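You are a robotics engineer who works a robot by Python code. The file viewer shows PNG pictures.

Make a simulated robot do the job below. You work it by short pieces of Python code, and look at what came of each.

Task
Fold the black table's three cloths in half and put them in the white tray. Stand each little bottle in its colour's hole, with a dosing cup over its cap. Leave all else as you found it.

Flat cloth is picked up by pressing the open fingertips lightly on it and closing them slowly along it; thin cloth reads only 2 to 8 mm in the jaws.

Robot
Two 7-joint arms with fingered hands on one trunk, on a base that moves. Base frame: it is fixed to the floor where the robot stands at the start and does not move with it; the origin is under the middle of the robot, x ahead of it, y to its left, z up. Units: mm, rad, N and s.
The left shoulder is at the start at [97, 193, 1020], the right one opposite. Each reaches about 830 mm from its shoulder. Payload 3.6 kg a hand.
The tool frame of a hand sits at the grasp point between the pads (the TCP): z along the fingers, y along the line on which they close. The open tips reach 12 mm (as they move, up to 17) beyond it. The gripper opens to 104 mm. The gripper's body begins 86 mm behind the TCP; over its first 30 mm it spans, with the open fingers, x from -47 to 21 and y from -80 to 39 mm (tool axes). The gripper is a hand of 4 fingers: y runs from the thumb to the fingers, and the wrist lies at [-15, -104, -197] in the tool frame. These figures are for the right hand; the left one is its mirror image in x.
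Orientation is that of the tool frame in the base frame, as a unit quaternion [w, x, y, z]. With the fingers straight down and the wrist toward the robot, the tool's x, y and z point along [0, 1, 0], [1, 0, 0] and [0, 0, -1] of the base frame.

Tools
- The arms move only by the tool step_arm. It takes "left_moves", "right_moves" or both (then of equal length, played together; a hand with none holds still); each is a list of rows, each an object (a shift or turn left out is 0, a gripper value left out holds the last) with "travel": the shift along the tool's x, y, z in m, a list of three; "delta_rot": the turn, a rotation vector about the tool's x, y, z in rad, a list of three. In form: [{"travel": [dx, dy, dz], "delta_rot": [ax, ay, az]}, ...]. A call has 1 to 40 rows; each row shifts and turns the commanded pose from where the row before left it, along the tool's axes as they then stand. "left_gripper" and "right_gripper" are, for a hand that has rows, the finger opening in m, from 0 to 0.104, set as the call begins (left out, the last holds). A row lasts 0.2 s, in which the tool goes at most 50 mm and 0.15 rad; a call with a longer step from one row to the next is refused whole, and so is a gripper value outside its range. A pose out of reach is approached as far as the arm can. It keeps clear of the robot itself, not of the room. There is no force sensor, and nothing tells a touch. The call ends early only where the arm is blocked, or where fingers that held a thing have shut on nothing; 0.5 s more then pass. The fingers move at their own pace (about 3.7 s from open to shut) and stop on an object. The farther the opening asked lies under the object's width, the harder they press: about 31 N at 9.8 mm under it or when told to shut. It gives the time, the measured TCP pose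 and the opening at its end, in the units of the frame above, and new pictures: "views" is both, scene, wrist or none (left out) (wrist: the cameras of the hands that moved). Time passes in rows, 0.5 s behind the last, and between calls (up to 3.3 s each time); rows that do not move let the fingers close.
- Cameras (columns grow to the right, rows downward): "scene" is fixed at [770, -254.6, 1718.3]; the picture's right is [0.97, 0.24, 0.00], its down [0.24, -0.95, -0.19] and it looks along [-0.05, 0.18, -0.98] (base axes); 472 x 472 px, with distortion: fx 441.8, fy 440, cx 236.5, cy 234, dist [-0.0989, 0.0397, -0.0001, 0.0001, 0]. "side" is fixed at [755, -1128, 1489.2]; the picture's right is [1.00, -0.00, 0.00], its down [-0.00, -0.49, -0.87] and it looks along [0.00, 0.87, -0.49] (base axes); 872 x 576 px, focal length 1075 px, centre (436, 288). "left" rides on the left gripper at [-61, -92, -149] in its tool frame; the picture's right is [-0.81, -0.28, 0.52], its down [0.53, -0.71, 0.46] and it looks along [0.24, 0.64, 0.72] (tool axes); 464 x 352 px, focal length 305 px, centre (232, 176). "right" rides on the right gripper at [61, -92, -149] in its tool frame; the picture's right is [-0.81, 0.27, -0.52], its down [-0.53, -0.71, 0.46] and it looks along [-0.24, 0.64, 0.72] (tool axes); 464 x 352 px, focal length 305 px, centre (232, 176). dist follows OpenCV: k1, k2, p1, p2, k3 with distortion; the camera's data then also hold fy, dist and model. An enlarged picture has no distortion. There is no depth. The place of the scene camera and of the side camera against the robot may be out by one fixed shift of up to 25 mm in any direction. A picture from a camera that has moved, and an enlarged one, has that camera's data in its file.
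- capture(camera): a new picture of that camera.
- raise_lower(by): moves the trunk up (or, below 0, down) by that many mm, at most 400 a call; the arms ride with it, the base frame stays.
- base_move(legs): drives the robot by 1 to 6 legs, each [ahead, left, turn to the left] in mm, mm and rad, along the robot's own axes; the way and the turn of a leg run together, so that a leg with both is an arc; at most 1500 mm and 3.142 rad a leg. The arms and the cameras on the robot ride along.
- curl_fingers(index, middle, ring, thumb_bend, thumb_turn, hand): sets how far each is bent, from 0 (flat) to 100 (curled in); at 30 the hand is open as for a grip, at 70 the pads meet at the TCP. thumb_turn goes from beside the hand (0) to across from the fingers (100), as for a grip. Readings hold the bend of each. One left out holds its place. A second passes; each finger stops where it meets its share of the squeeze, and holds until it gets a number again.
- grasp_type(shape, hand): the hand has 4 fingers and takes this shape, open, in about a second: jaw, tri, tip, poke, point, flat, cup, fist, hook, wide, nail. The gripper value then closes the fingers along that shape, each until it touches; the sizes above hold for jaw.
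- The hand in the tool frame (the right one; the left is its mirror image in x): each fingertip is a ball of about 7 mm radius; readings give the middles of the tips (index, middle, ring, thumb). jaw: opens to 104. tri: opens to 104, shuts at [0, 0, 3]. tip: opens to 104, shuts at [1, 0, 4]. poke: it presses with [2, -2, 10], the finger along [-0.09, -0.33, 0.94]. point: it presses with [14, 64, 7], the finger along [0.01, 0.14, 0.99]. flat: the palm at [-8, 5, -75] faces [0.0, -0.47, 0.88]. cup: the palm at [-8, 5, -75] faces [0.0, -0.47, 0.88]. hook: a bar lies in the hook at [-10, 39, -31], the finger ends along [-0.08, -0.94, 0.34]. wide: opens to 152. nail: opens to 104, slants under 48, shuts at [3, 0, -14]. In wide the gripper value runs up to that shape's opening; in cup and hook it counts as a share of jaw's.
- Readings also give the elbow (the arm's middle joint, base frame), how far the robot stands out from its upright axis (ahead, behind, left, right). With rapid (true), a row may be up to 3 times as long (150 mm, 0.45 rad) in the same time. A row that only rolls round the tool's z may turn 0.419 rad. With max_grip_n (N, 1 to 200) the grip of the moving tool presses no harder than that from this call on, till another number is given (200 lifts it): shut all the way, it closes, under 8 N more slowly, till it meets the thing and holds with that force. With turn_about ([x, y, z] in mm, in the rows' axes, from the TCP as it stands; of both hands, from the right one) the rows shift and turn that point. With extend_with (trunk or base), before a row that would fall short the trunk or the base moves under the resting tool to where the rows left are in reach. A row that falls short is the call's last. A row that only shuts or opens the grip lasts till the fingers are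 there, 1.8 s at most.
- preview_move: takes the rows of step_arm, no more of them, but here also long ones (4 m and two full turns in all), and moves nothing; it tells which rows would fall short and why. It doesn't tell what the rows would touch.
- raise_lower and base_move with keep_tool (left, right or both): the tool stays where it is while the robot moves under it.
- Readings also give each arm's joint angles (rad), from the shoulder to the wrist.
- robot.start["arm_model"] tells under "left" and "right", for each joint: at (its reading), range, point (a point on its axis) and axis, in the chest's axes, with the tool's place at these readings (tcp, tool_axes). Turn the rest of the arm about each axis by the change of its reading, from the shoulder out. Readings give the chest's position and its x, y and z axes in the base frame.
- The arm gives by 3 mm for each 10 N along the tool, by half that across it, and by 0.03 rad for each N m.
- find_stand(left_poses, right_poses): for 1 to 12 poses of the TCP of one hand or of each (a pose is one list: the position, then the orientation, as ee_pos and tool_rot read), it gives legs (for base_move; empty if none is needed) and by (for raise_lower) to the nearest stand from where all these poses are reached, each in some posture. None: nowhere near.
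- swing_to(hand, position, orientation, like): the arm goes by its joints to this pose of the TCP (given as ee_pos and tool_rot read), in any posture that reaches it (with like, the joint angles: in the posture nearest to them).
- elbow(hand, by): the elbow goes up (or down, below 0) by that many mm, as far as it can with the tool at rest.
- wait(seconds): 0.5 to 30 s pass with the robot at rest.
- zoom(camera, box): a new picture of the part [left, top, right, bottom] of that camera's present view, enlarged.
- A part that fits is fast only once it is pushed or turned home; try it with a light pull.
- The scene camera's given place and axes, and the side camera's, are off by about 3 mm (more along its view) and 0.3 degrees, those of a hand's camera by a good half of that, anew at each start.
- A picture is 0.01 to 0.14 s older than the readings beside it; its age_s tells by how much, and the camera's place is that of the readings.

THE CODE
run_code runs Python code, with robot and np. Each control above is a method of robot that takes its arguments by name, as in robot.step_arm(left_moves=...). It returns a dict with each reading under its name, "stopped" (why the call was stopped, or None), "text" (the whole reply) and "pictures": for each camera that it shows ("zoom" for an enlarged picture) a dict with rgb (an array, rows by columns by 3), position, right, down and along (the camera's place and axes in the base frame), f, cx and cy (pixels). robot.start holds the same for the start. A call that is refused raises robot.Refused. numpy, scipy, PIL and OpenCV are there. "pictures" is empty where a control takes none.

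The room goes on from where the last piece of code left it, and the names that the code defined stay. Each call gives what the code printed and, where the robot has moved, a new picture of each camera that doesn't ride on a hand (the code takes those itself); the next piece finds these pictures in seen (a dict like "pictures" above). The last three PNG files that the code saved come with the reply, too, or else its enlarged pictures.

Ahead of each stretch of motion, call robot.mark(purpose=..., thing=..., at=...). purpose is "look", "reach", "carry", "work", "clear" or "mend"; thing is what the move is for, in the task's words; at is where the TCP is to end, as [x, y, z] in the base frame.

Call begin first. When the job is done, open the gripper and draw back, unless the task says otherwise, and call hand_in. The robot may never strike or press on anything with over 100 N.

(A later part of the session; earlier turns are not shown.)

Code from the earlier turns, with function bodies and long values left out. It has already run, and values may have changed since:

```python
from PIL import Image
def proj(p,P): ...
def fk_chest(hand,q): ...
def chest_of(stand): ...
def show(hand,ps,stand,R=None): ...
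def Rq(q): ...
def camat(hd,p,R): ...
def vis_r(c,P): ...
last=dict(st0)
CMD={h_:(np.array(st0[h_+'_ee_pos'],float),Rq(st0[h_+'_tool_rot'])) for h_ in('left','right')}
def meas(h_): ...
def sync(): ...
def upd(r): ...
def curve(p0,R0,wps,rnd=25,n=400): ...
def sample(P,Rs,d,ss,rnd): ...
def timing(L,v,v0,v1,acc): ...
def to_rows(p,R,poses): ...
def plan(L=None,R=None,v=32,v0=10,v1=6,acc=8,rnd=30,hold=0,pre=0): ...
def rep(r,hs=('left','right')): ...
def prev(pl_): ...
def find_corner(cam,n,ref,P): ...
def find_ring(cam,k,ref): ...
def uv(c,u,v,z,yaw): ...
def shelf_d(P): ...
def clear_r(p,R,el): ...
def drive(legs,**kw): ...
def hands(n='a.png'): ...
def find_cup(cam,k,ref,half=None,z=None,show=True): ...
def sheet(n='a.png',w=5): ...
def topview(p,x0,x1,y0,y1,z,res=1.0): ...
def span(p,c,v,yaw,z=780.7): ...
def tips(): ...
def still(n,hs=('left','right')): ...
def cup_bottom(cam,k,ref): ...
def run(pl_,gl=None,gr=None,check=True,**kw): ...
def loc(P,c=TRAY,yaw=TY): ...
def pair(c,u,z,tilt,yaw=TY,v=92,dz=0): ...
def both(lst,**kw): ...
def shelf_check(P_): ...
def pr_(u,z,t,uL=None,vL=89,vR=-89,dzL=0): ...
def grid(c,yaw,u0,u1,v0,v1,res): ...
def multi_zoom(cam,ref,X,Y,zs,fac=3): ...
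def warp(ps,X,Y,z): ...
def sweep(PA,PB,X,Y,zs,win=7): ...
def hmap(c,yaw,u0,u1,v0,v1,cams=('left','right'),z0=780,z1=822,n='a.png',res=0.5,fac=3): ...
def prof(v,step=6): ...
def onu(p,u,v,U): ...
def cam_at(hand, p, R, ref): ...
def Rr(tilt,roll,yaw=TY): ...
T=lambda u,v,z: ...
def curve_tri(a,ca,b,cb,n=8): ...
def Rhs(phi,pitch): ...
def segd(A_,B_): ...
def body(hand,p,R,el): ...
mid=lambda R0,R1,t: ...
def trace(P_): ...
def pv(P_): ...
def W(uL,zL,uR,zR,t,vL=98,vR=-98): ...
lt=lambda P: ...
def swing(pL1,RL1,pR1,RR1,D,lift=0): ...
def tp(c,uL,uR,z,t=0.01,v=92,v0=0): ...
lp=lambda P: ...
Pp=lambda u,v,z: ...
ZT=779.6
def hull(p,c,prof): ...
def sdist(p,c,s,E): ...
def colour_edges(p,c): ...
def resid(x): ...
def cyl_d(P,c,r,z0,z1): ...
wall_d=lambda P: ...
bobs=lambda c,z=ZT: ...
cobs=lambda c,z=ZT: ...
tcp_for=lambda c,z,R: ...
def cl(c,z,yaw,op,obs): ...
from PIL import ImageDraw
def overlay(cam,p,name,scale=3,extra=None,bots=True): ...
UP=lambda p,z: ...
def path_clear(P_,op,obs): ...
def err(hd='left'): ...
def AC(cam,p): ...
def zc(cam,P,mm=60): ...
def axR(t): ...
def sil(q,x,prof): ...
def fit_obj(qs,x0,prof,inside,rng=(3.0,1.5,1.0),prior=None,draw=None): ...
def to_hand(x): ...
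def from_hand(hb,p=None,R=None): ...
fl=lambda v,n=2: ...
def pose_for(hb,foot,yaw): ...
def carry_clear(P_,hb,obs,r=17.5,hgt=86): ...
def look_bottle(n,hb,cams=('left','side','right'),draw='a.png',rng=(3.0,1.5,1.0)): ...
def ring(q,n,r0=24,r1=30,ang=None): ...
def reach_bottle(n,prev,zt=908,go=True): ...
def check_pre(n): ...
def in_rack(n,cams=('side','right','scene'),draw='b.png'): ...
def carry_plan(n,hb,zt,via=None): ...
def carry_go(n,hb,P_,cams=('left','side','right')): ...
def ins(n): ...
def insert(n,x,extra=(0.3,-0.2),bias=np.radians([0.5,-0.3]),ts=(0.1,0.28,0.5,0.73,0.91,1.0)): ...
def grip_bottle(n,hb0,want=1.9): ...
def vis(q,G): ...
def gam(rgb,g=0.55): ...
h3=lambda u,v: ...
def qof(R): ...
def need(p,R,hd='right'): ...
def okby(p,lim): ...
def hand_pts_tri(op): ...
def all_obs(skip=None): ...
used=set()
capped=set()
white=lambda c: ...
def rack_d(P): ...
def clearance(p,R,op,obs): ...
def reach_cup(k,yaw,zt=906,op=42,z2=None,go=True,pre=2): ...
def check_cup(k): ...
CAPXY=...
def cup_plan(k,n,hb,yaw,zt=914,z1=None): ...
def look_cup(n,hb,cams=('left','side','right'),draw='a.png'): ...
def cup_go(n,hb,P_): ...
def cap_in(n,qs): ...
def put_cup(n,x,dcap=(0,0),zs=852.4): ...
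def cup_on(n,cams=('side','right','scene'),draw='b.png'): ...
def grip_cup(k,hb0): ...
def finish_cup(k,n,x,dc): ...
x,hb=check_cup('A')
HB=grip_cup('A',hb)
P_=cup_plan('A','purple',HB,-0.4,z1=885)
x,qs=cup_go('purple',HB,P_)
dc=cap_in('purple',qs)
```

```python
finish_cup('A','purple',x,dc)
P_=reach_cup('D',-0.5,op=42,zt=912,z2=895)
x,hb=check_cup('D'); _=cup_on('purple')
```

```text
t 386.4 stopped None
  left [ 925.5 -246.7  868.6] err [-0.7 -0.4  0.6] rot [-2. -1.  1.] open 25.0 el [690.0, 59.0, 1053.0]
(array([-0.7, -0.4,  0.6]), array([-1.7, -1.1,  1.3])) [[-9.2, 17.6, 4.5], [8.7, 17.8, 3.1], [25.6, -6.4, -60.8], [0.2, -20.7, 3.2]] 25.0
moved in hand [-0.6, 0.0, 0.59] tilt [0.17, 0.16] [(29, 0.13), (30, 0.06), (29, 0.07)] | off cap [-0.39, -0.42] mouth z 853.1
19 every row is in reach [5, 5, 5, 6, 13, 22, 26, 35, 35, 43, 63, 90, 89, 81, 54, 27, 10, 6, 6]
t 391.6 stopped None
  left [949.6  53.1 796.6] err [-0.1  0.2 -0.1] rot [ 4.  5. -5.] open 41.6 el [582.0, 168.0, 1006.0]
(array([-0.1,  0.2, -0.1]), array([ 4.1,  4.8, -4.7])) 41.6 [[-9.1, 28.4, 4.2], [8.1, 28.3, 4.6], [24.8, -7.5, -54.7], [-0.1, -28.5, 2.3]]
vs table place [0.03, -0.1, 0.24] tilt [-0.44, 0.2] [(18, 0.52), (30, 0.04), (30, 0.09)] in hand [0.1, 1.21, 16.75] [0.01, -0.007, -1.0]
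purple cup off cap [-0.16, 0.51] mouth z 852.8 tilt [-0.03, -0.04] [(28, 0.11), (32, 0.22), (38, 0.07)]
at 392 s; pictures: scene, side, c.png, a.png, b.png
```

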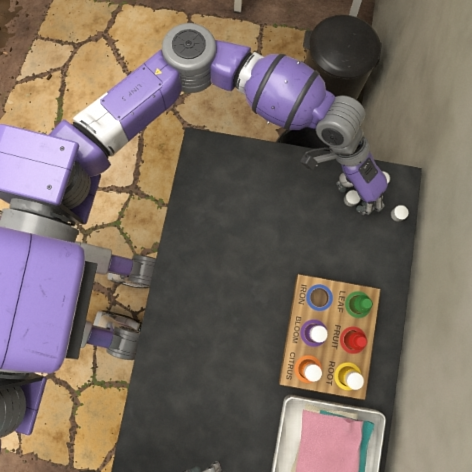

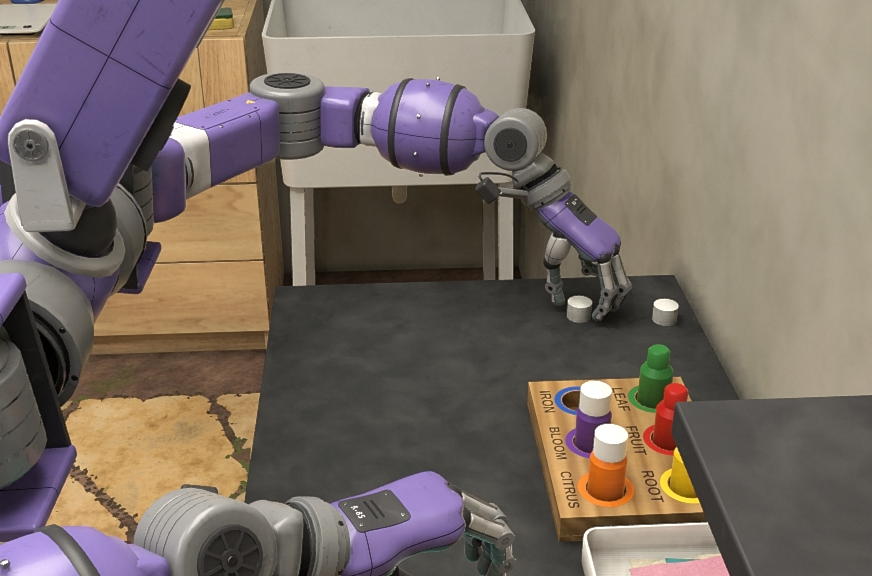

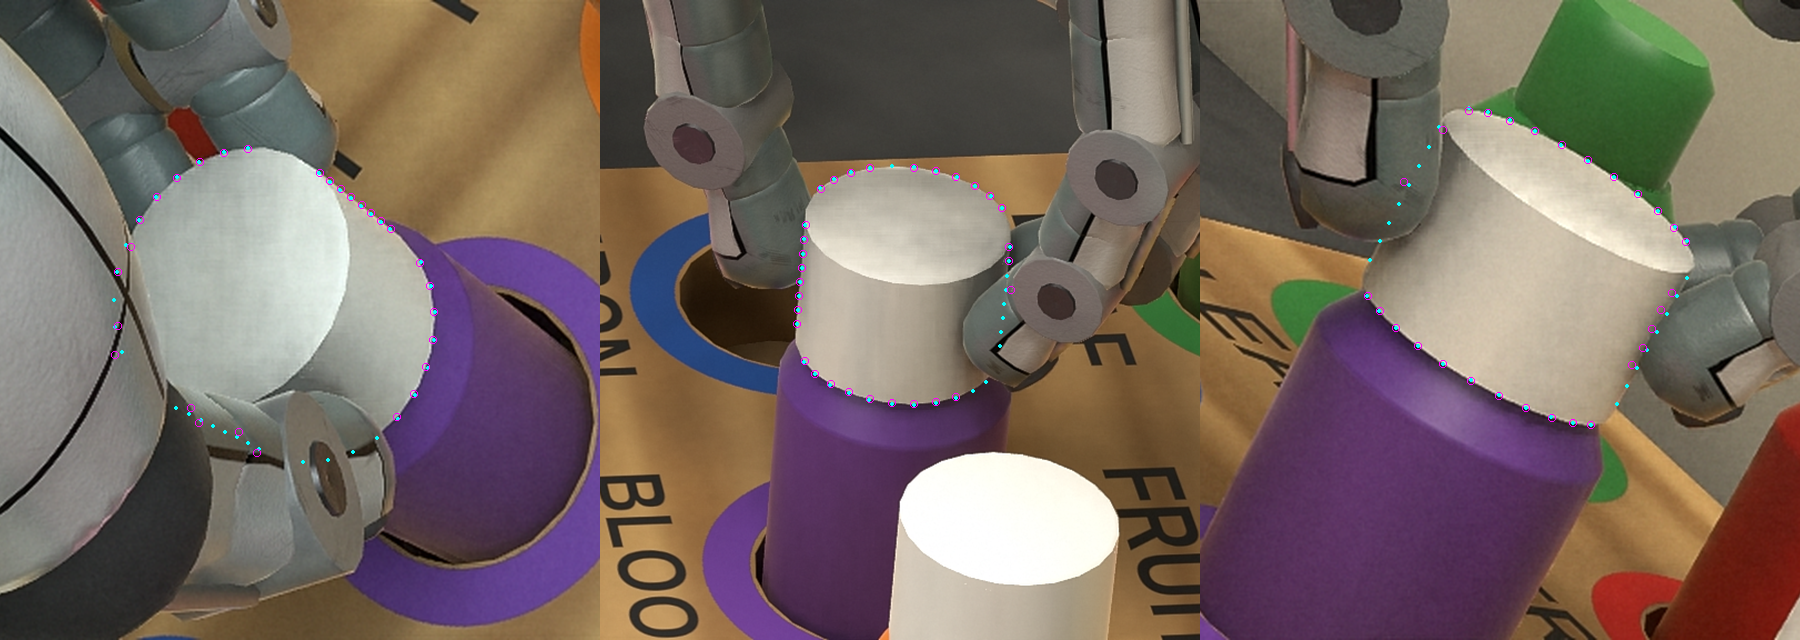

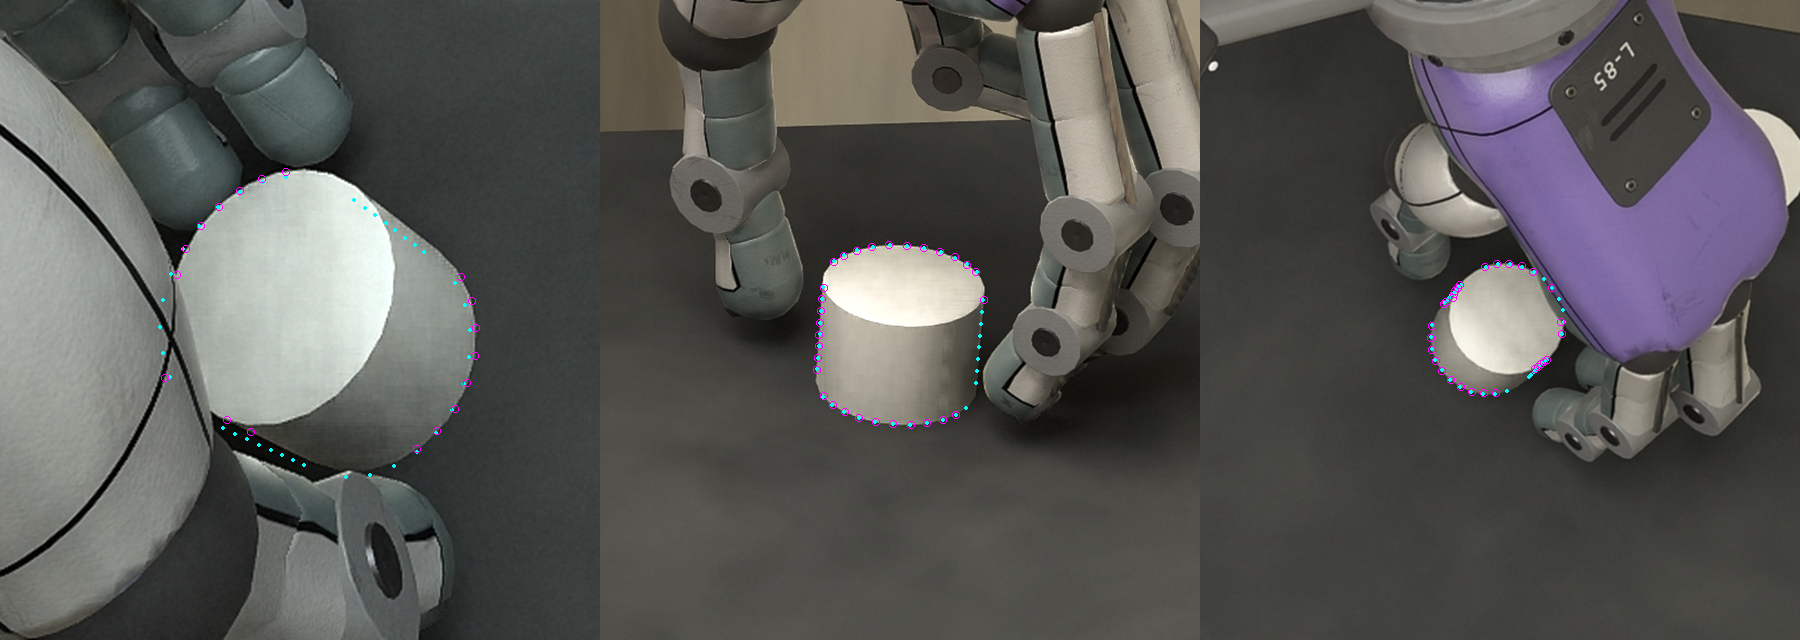

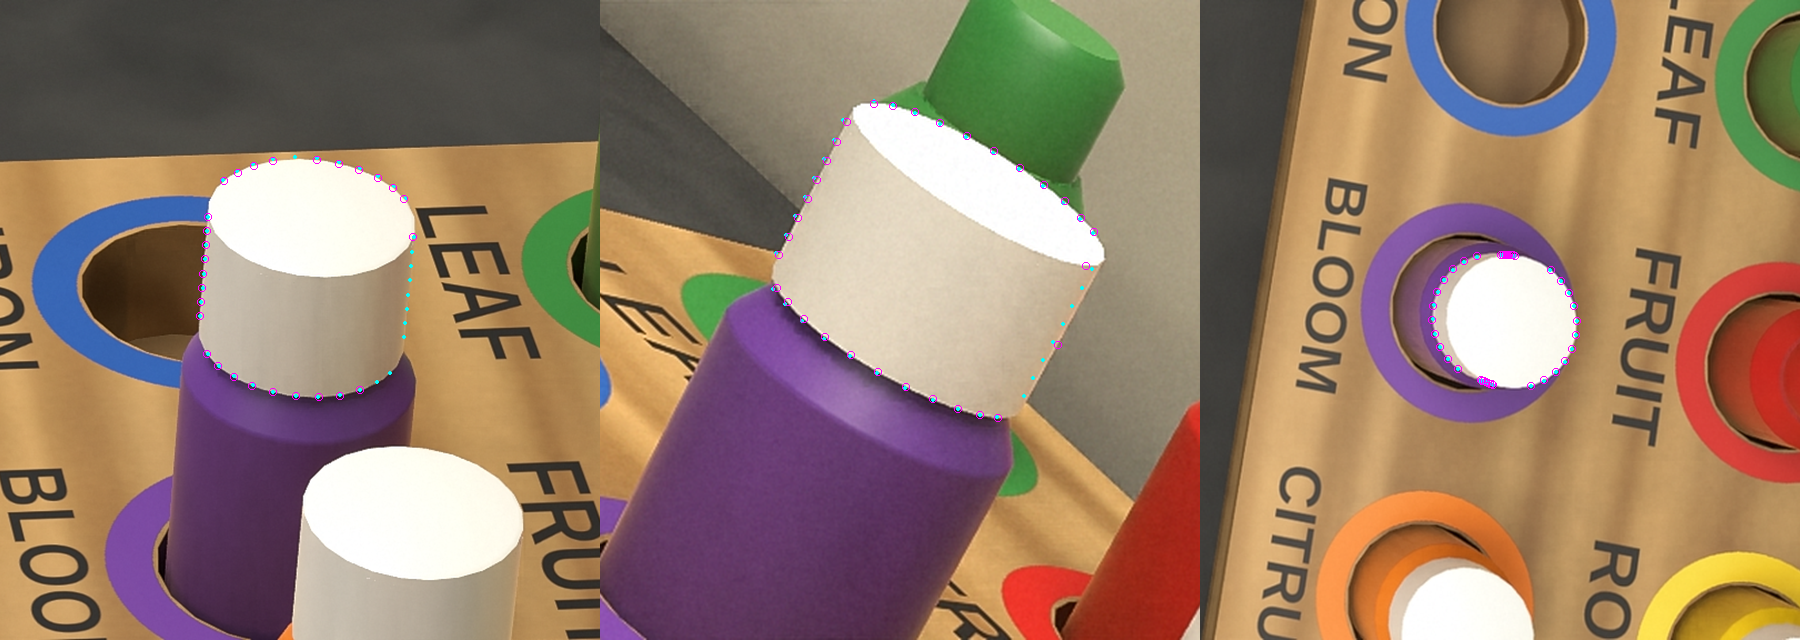

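```python
HB=grip_cup('D',hb)
P_=cup_plan('D','red',HB,-0.45,z1=905)
x,qs=cup_go('red',HB,P_); dc=cap_in('red',qs)
```

```text
gripped 25.0 [[-9.7, 19.4, 4.1], [9.1, 19.3, 3.5], [24.5, -6.9, -62.3], [0.2, -20.1, 2.3]] (array([-0. , -0.2, -0.1]), array([ 2.4,  3.8, -4.7]))
vs table place [-0.14, -1.19, 1.01] tilt [-0.66, 0.89] [(31, 0.26), (31, 0.09), (30, 0.52)] in hand [-0.62, 1.28, 15.98] [0.018, 0.004, -1.0]
19 every row is in reach 
 cup [50, 50, 50, 51, 57, 70, 89, 108, 117, 90, 58, 30, 22, 22, 23, 24, 17, 10, 6] 
 hand [39, 43, 47, 51, 61, 76, 92, 88, 83, 79, 53, 30, 27, 28, 29, 29, 25, 17, 14]
t 397.4 stopped None
  left [1004.7 -241.4  895.3] err [-1.1 -0.5 -0. ] rot [ 2.  1. -8.] open 25.0 el [710.0, 17.0, 1062.0]
(array([-1.1, -0.5, -0. ]), array([ 1.7,  1.1, -8.1])) [[-9.7, 19.4, 4.1], [9.1, 19.3, 3.5], [25.7, -6.5, -64.6], [0.2, -20.1, 2.3]] 25.0
moved in hand [-0.2, -0.52, 0.53] tilt [0.3, 1.02] [(35, 0.2), (33, 0.22), (31, 0.12)] | off cap [-1.32, -1.03] mouth z 879.2
cap seen off [-0.25, -0.84] [(9, 0.18), (15, 0.18), (18, 0.09)]
at 397 s; pictures: scene, side, a.png
```

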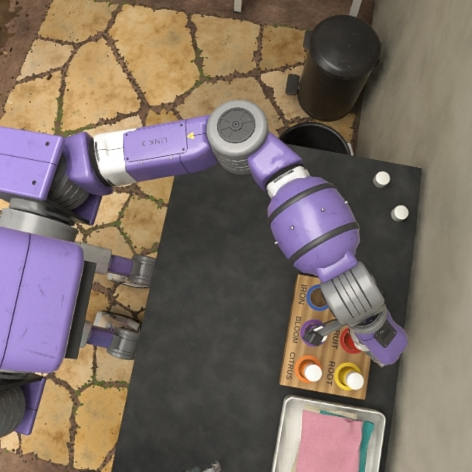

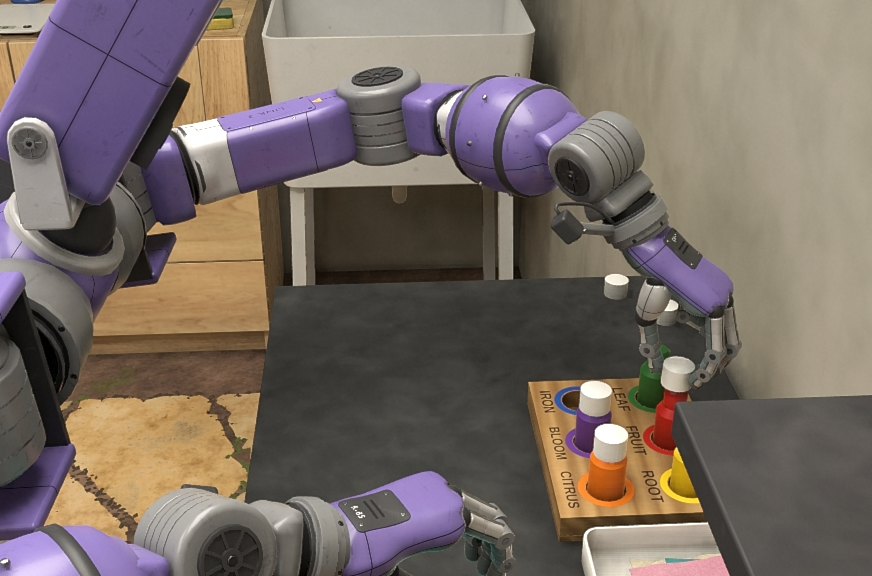

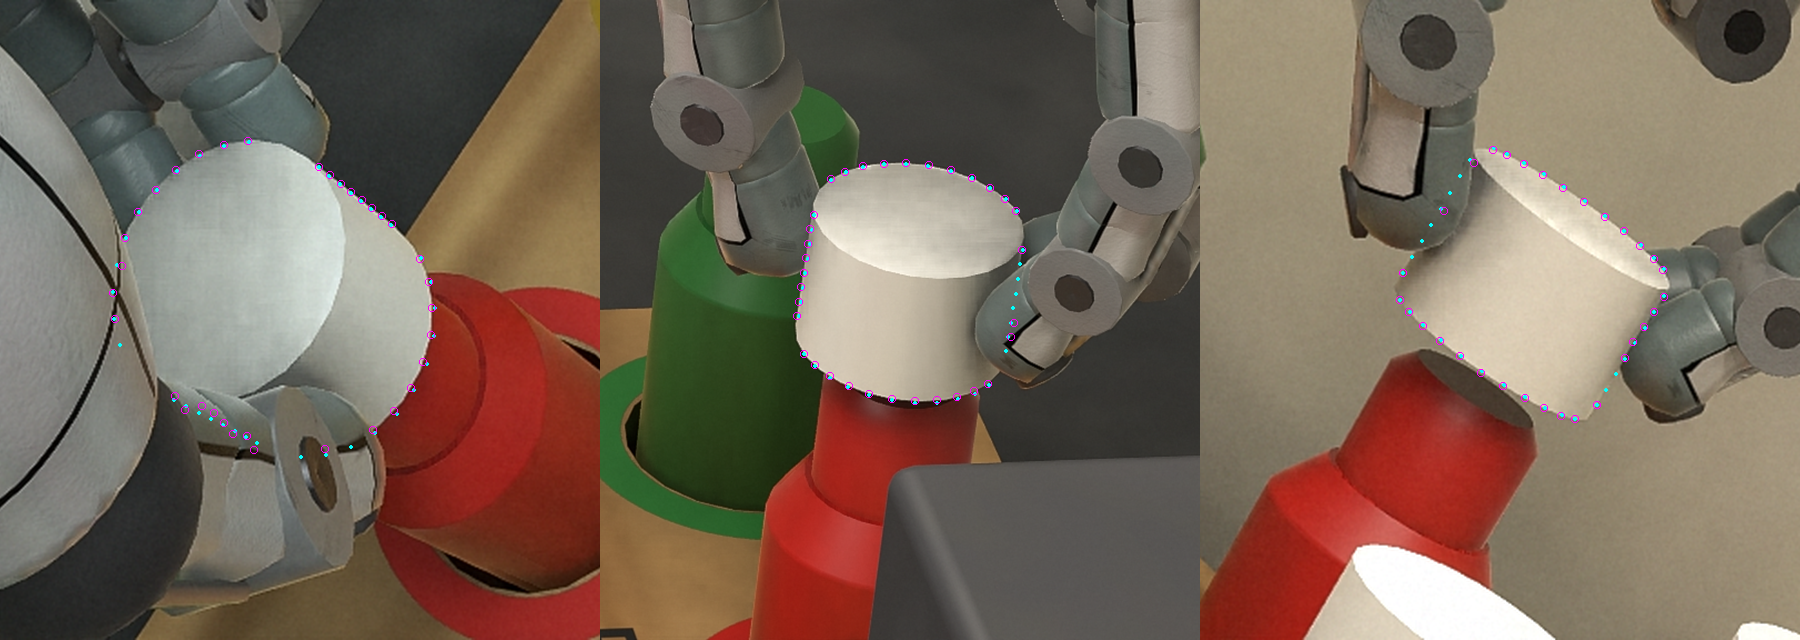

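```python
finish_cup('D','red',x,dc)
P_=reach_cup('E',-0.25,op=42,zt=914,z2=895)
print(last['left_joint angles'])
x,hb=check_cup('E'); _=cup_on('red')
```

```text
t 398.9 stopped None
  left [1005.9 -240.2  869. ] err [-1.   0.5  0.6] rot [ 2.  1. -8.] open 25.0 el [711.0, 20.0, 1048.0]
(array([-1. ,  0.5,  0.6]), array([ 1.7,  1.1, -8.1])) [[-7.7, 19.1, 4.7], [9.5, 18.0, 4.6], [26.2, -5.4, -64.1], [0.0, -21.5, 2.8]] 25.0
moved in hand [-0.23, -0.03, 0.29] tilt [-1.22, 0.47] [(27, 0.1), (26, 0.12), (30, 0.06)] | off cap [-0.35, 0.14] mouth z 853.2
21 every row is in reach [5, 5, 5, 6, 13, 23, 27, 29, 29, 37, 41, 39, 37, 35, 33, 32, 32, 19, 7, 6, 6]
t 404.5 stopped None
  left [1005.   110.8  795.9] err [ 0.   0.2 -0.8] rot [-5.  4. -4.] open 41.3 el [619.0, 142.0, 1005.0]
(array([ 0. ,  0.2, -0.8]), array([-5.3,  3.5, -3.8])) 41.3 [[-9.4, 28.4, 3.3], [9.0, 28.1, 4.3], [25.9, -6.8, -54.8], [-0.1, -28.9, 2.9]]
[2.128, 0.983, -1.515, 1.052, 1.688, -0.904, -0.244]
vs table place [-0.23, -0.36, 0.43] tilt [-0.92, 0.33] [(28, 0.42), (29, 0.03), (36, 0.11)] in hand [-0.2, 0.84, 15.87] [0.011, -0.001, -1.0]
red cup off cap [-0.28, 0.61] mouth z 852.8 tilt [-0.31, -0.01] [(30, 0.13), (36, 0.38), (38, 0.11)]
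at 405 s; pictures: scene, side, c.png, a.png, b.png
```

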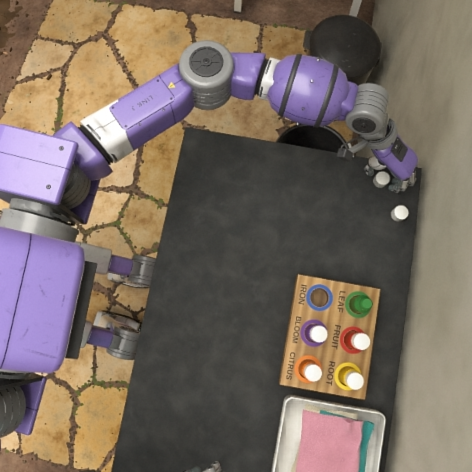

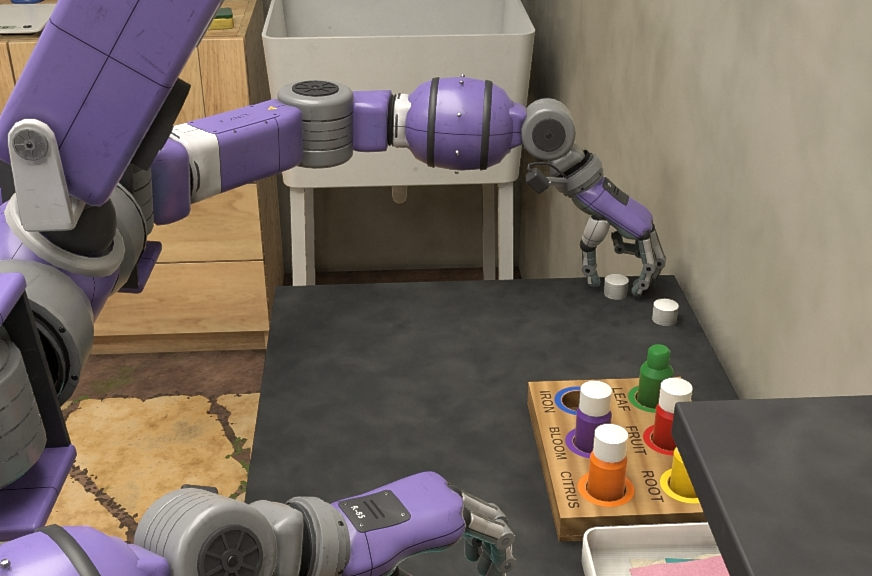

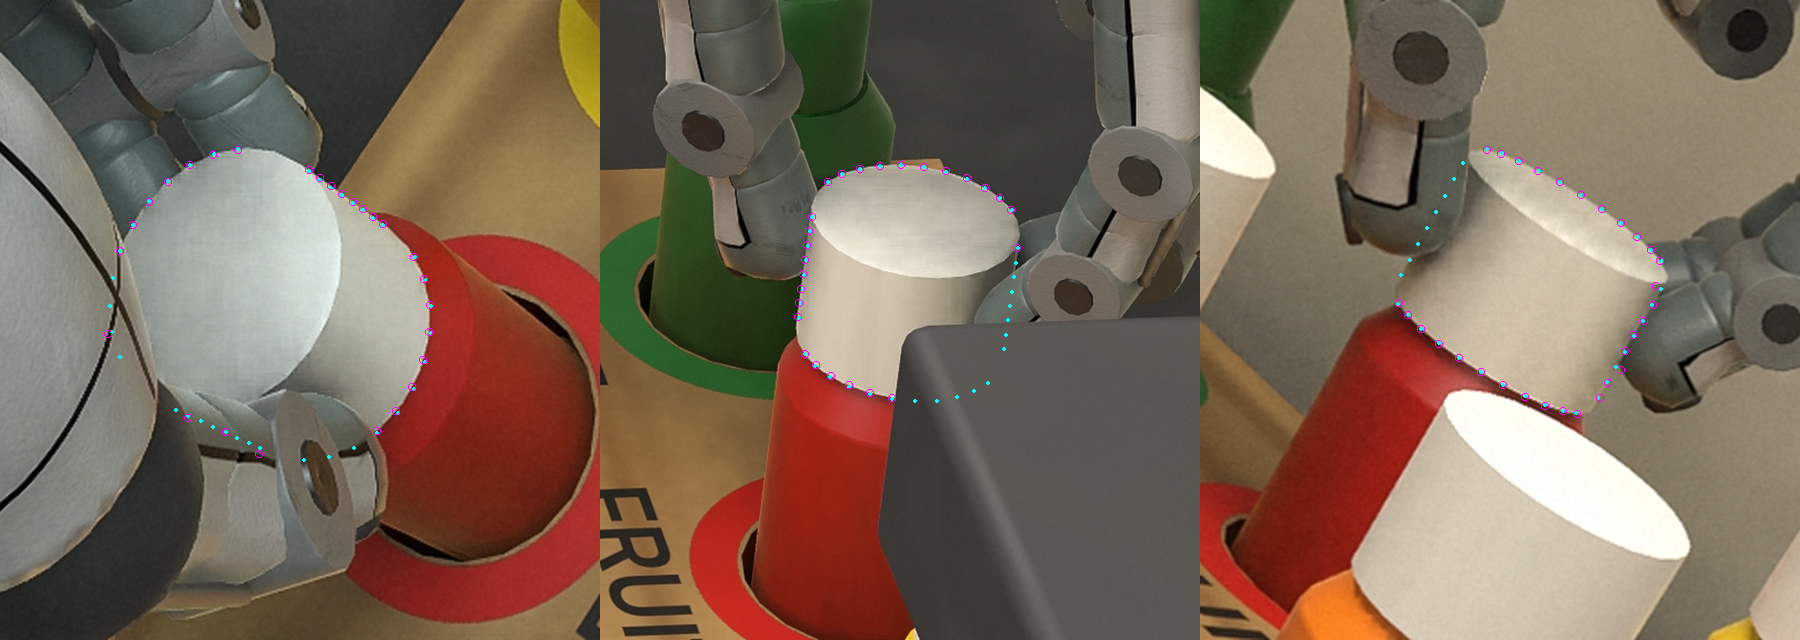

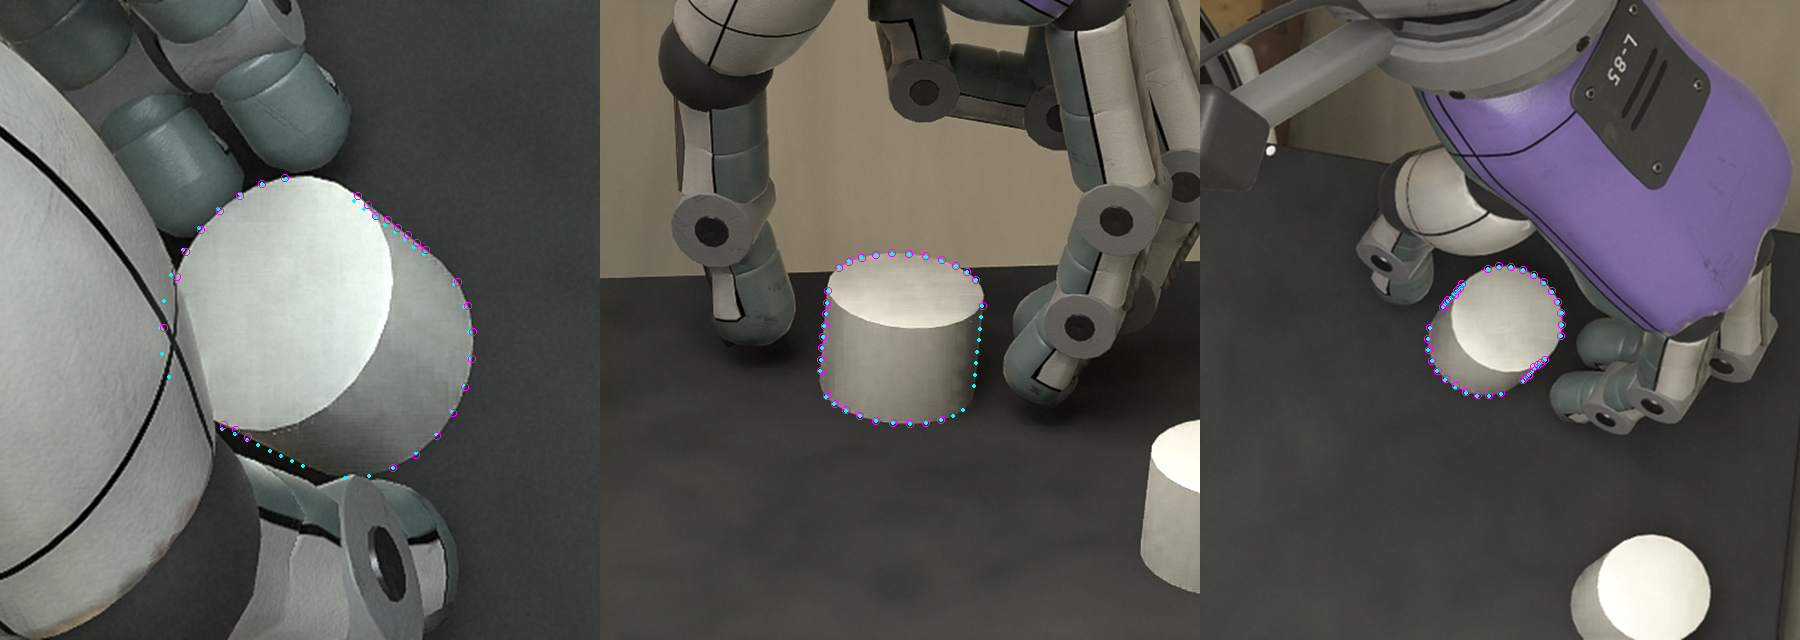

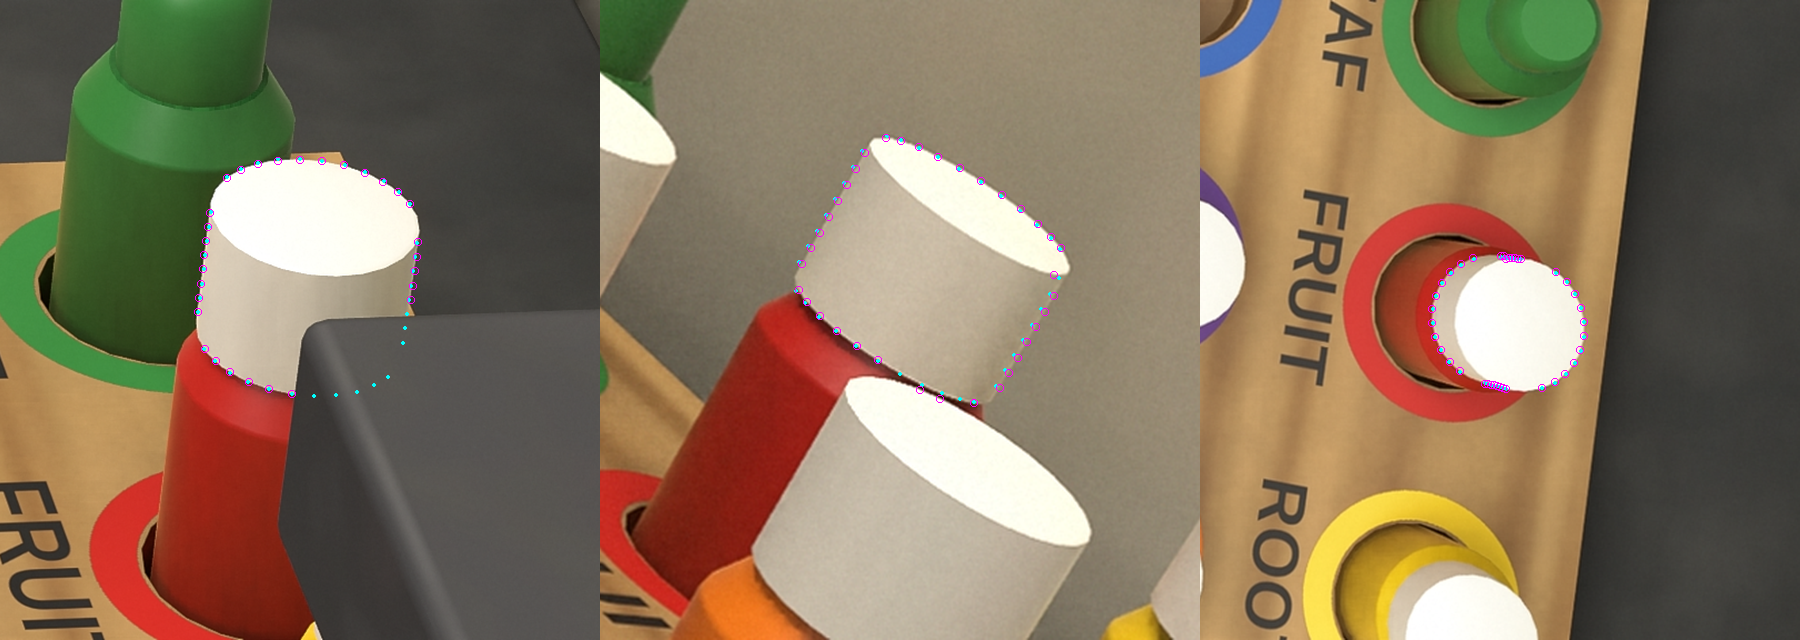

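```python
HB=grip_cup('E',hb)
P_=cup_plan('E','green',HB,-0.35,zt=912,z1=870)
x,qs=cup_go('green',HB,P_); dc=cap_in('green',qs)
```

```text
gripped 24.6 [[-10.1, 18.8, 4.1], [9.4, 19.1, 3.4], [25.2, -5.8, -63.0], [0.1, -20.1, 2.8]] (array([ 0.3,  0.2, -0.4]), array([-5.3,  3.5, -3.8]))
vs table place [0.7, -0.45, 0.6] tilt [-1.46, 0.05] [(25, 0.3), (30, 0.09), (30, 0.31)] in hand [0.04, 1.74, 16.09] [0.019, -0.008, -1.0]
17 every row is in reach 
 cup [53, 53, 53, 54, 59, 66, 64, 64, 71, 85, 72, 40, 20, 19, 19, 10, 6] 
 hand [35, 36, 40, 40, 40, 40, 41, 43, 45, 47, 49, 42, 27, 25, 26, 17, 14]
t 410.3 stopped None
  left [1001.  -169.   894.5] err [-0.8  0.  -0.5] rot [ 2.  1. -3.] open 24.3 el [686.0, 64.0, 1059.0]
(array([-0.8,  0. , -0.5]), array([ 1.6,  1.1, -2.6])) [[-10.1, 18.8, 4.1], [9.4, 19.1, 3.4], [24.4, -6.2, -62.4], [0.1, -20.1, 2.8]] 24.3
moved in hand [-0.17, 0.13, 0.22] tilt [0.58, 0.99] [(28, 0.12), (31, 0.12), (31, 0.08)] | off cap [-0.98, 0.17] mouth z 878.4
cap seen off [0.09, -0.41] [(9, 0.23), (18, 0.21), (11, 0.13)]
at 410 s; pictures: scene, side, a.png
```

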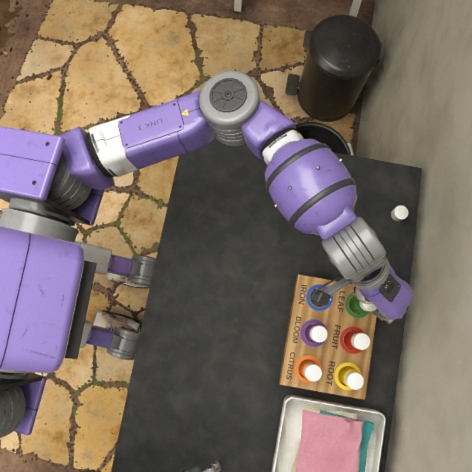

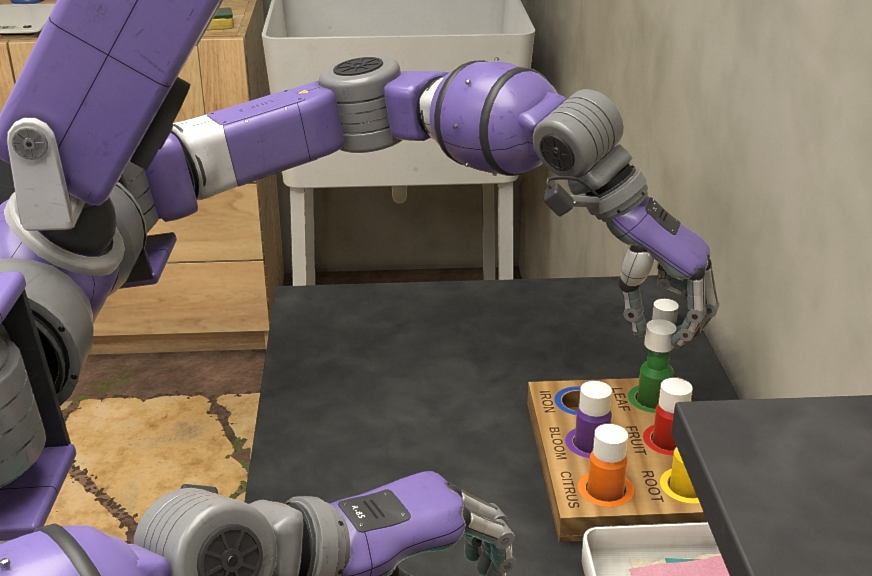

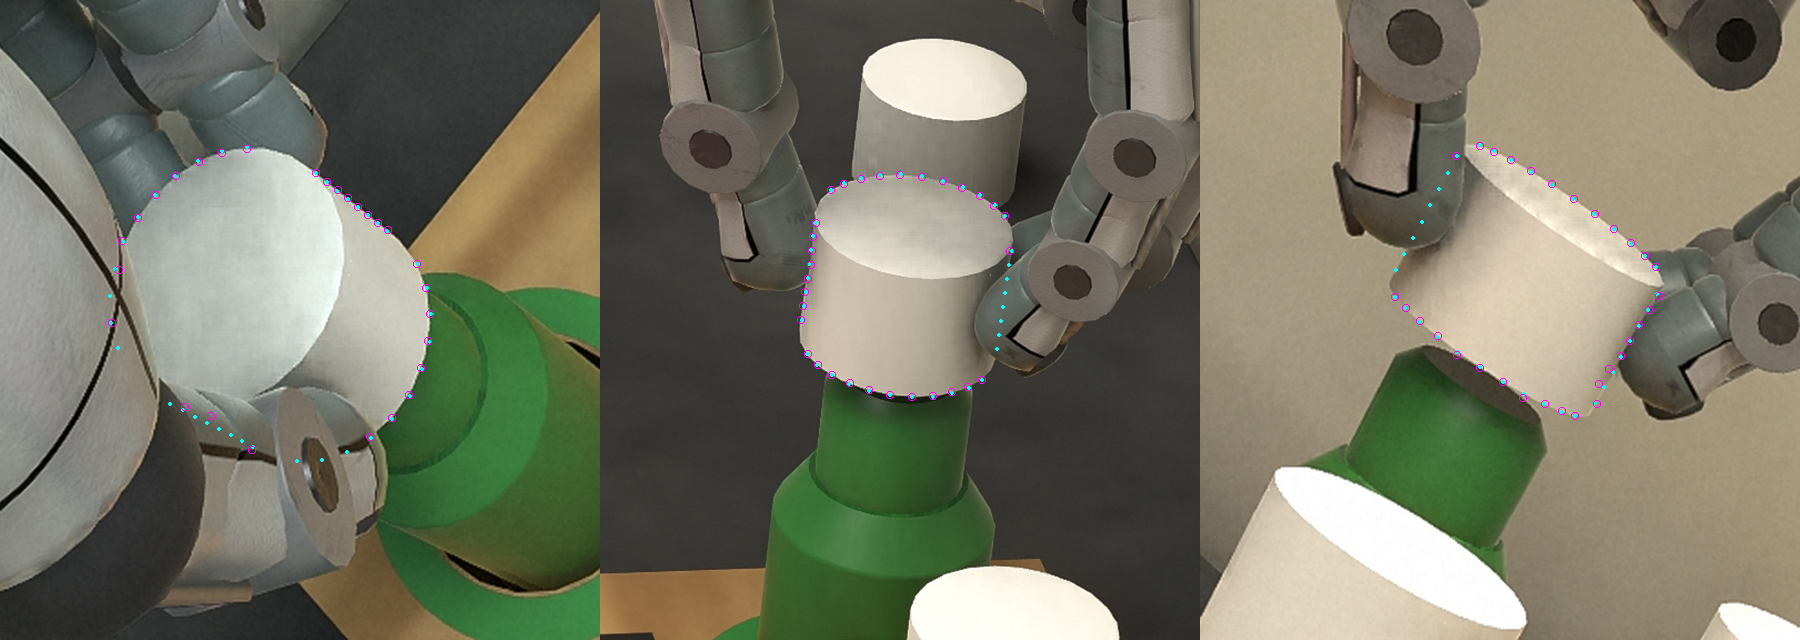

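```python
finish_cup('E','green',x,dc)
def chest_now(): return np.array(last['chest position']),np.array(last['chest axes']).T
def skel(hd,q,ch):
    t,T_,pts,axs=fk_chest(hd,q); c,Rc=ch
    return Rc@t+c,Rc@T_,pts@Rc.T+c,axs@Rc.T
t_,T_,pts,axs=skel('left',last['left_joint angles'],chest_now()); p,R=meas('left'); print(t_-p); print(pts.round(),axs.round(2))
print('in tool',((pts[4:]-p)@R).round(1),(axs[4:]@R).round(2))
def sph(dr,q,c,r,sc,col):
    u,v=(proj(q,c)+.5)*sc; rr=r*q['f']/((c-q['position'])@q['along'])*sc; dr.ellipse([u-rr,v-rr,u+rr,v+rr],outline=col); dr.ellipse([u-2,v-2,u+2,v+2],fill=col)
W=pts[5]; fa=(pts[3]-W)/np.linalg.norm(pts[3]-W); ha=(pts[6]-W)/np.linalg.norm(pts[6]-W)
for cam,nm in(('side','a.png'),('scene','b.png')):
    q=zc(cam,W*0.85+p*0.15,210); sc=1000/q['rgb'].shape[0]; im=Image.fromarray(q['rgb']).resize((int(q['rgb'].shape[1]*sc),1000),Image.LANCZOS); dr=ImageDraw.Draw(im)
    for c,r_ in [(W,55),(W+fa*115,75),(W+fa*60,50),(W+ha*75,42),(p+R@np.array([-61,-92,-149.]),22),(p+R@np.array([14,-10,-100.]),36),(pts[3],60)]: sph(dr,q,c,r_,sc,(255,255,0))
    im.save(nm)
```

```text
t 411.8 stopped None
  left [1002.5 -170.3  869.3] err [-0.4 -0.7  0.4] rot [ 2.  1. -3.] open 24.3 el [688.0, 64.0, 1046.0]
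(array([-0.4, -0.7,  0.4]), array([ 1.6,  1.1, -2.6])) [[-10.1, 18.8, 4.1], [9.4, 19.1, 3.4], [24.4, -6.2, -62.4], [0.1, -20.1, 2.8]] 24.3
moved in hand [-0.09, 0.05, 0.31] tilt [0.71, 1.46] [(32, 0.18), (31, 0.07), (26, 0.1)] | off cap [0.43, -1.08] mouth z 853.5
[ 0.2  1.  -0.2]
[[ 424. -171. 1021.]
 [ 424. -103. 1021.]
 [ 497.  -46. 1028.]
 [ 687.   64. 1046.]
 [ 773.   20. 1054.]
 [ 910. -119. 1066.]
 [ 941. -131. 1023.]] [[ 0.  -1.   0. ]
 [-0.1 -0.   1. ]
 [-0.8 -0.6 -0.1]
 [ 0.1  0.  -1. ]
 [-0.7  0.7 -0.1]
 [-0.7 -0.7 -0.3]
 [-0.6  0.2  0.8]]
in tool [[  99.  -281.5 -184. ]
 [  16.  -104.6 -197. ]
 [  16.1  -71.5 -153.1]] [[ 0.4 -0.9  0.1]
 [-0.9 -0.4  0.3]
 [ 0.  -0.6 -0.8]]
at 412 s; pictures: scene, side, c.png, a.png, b.png
```

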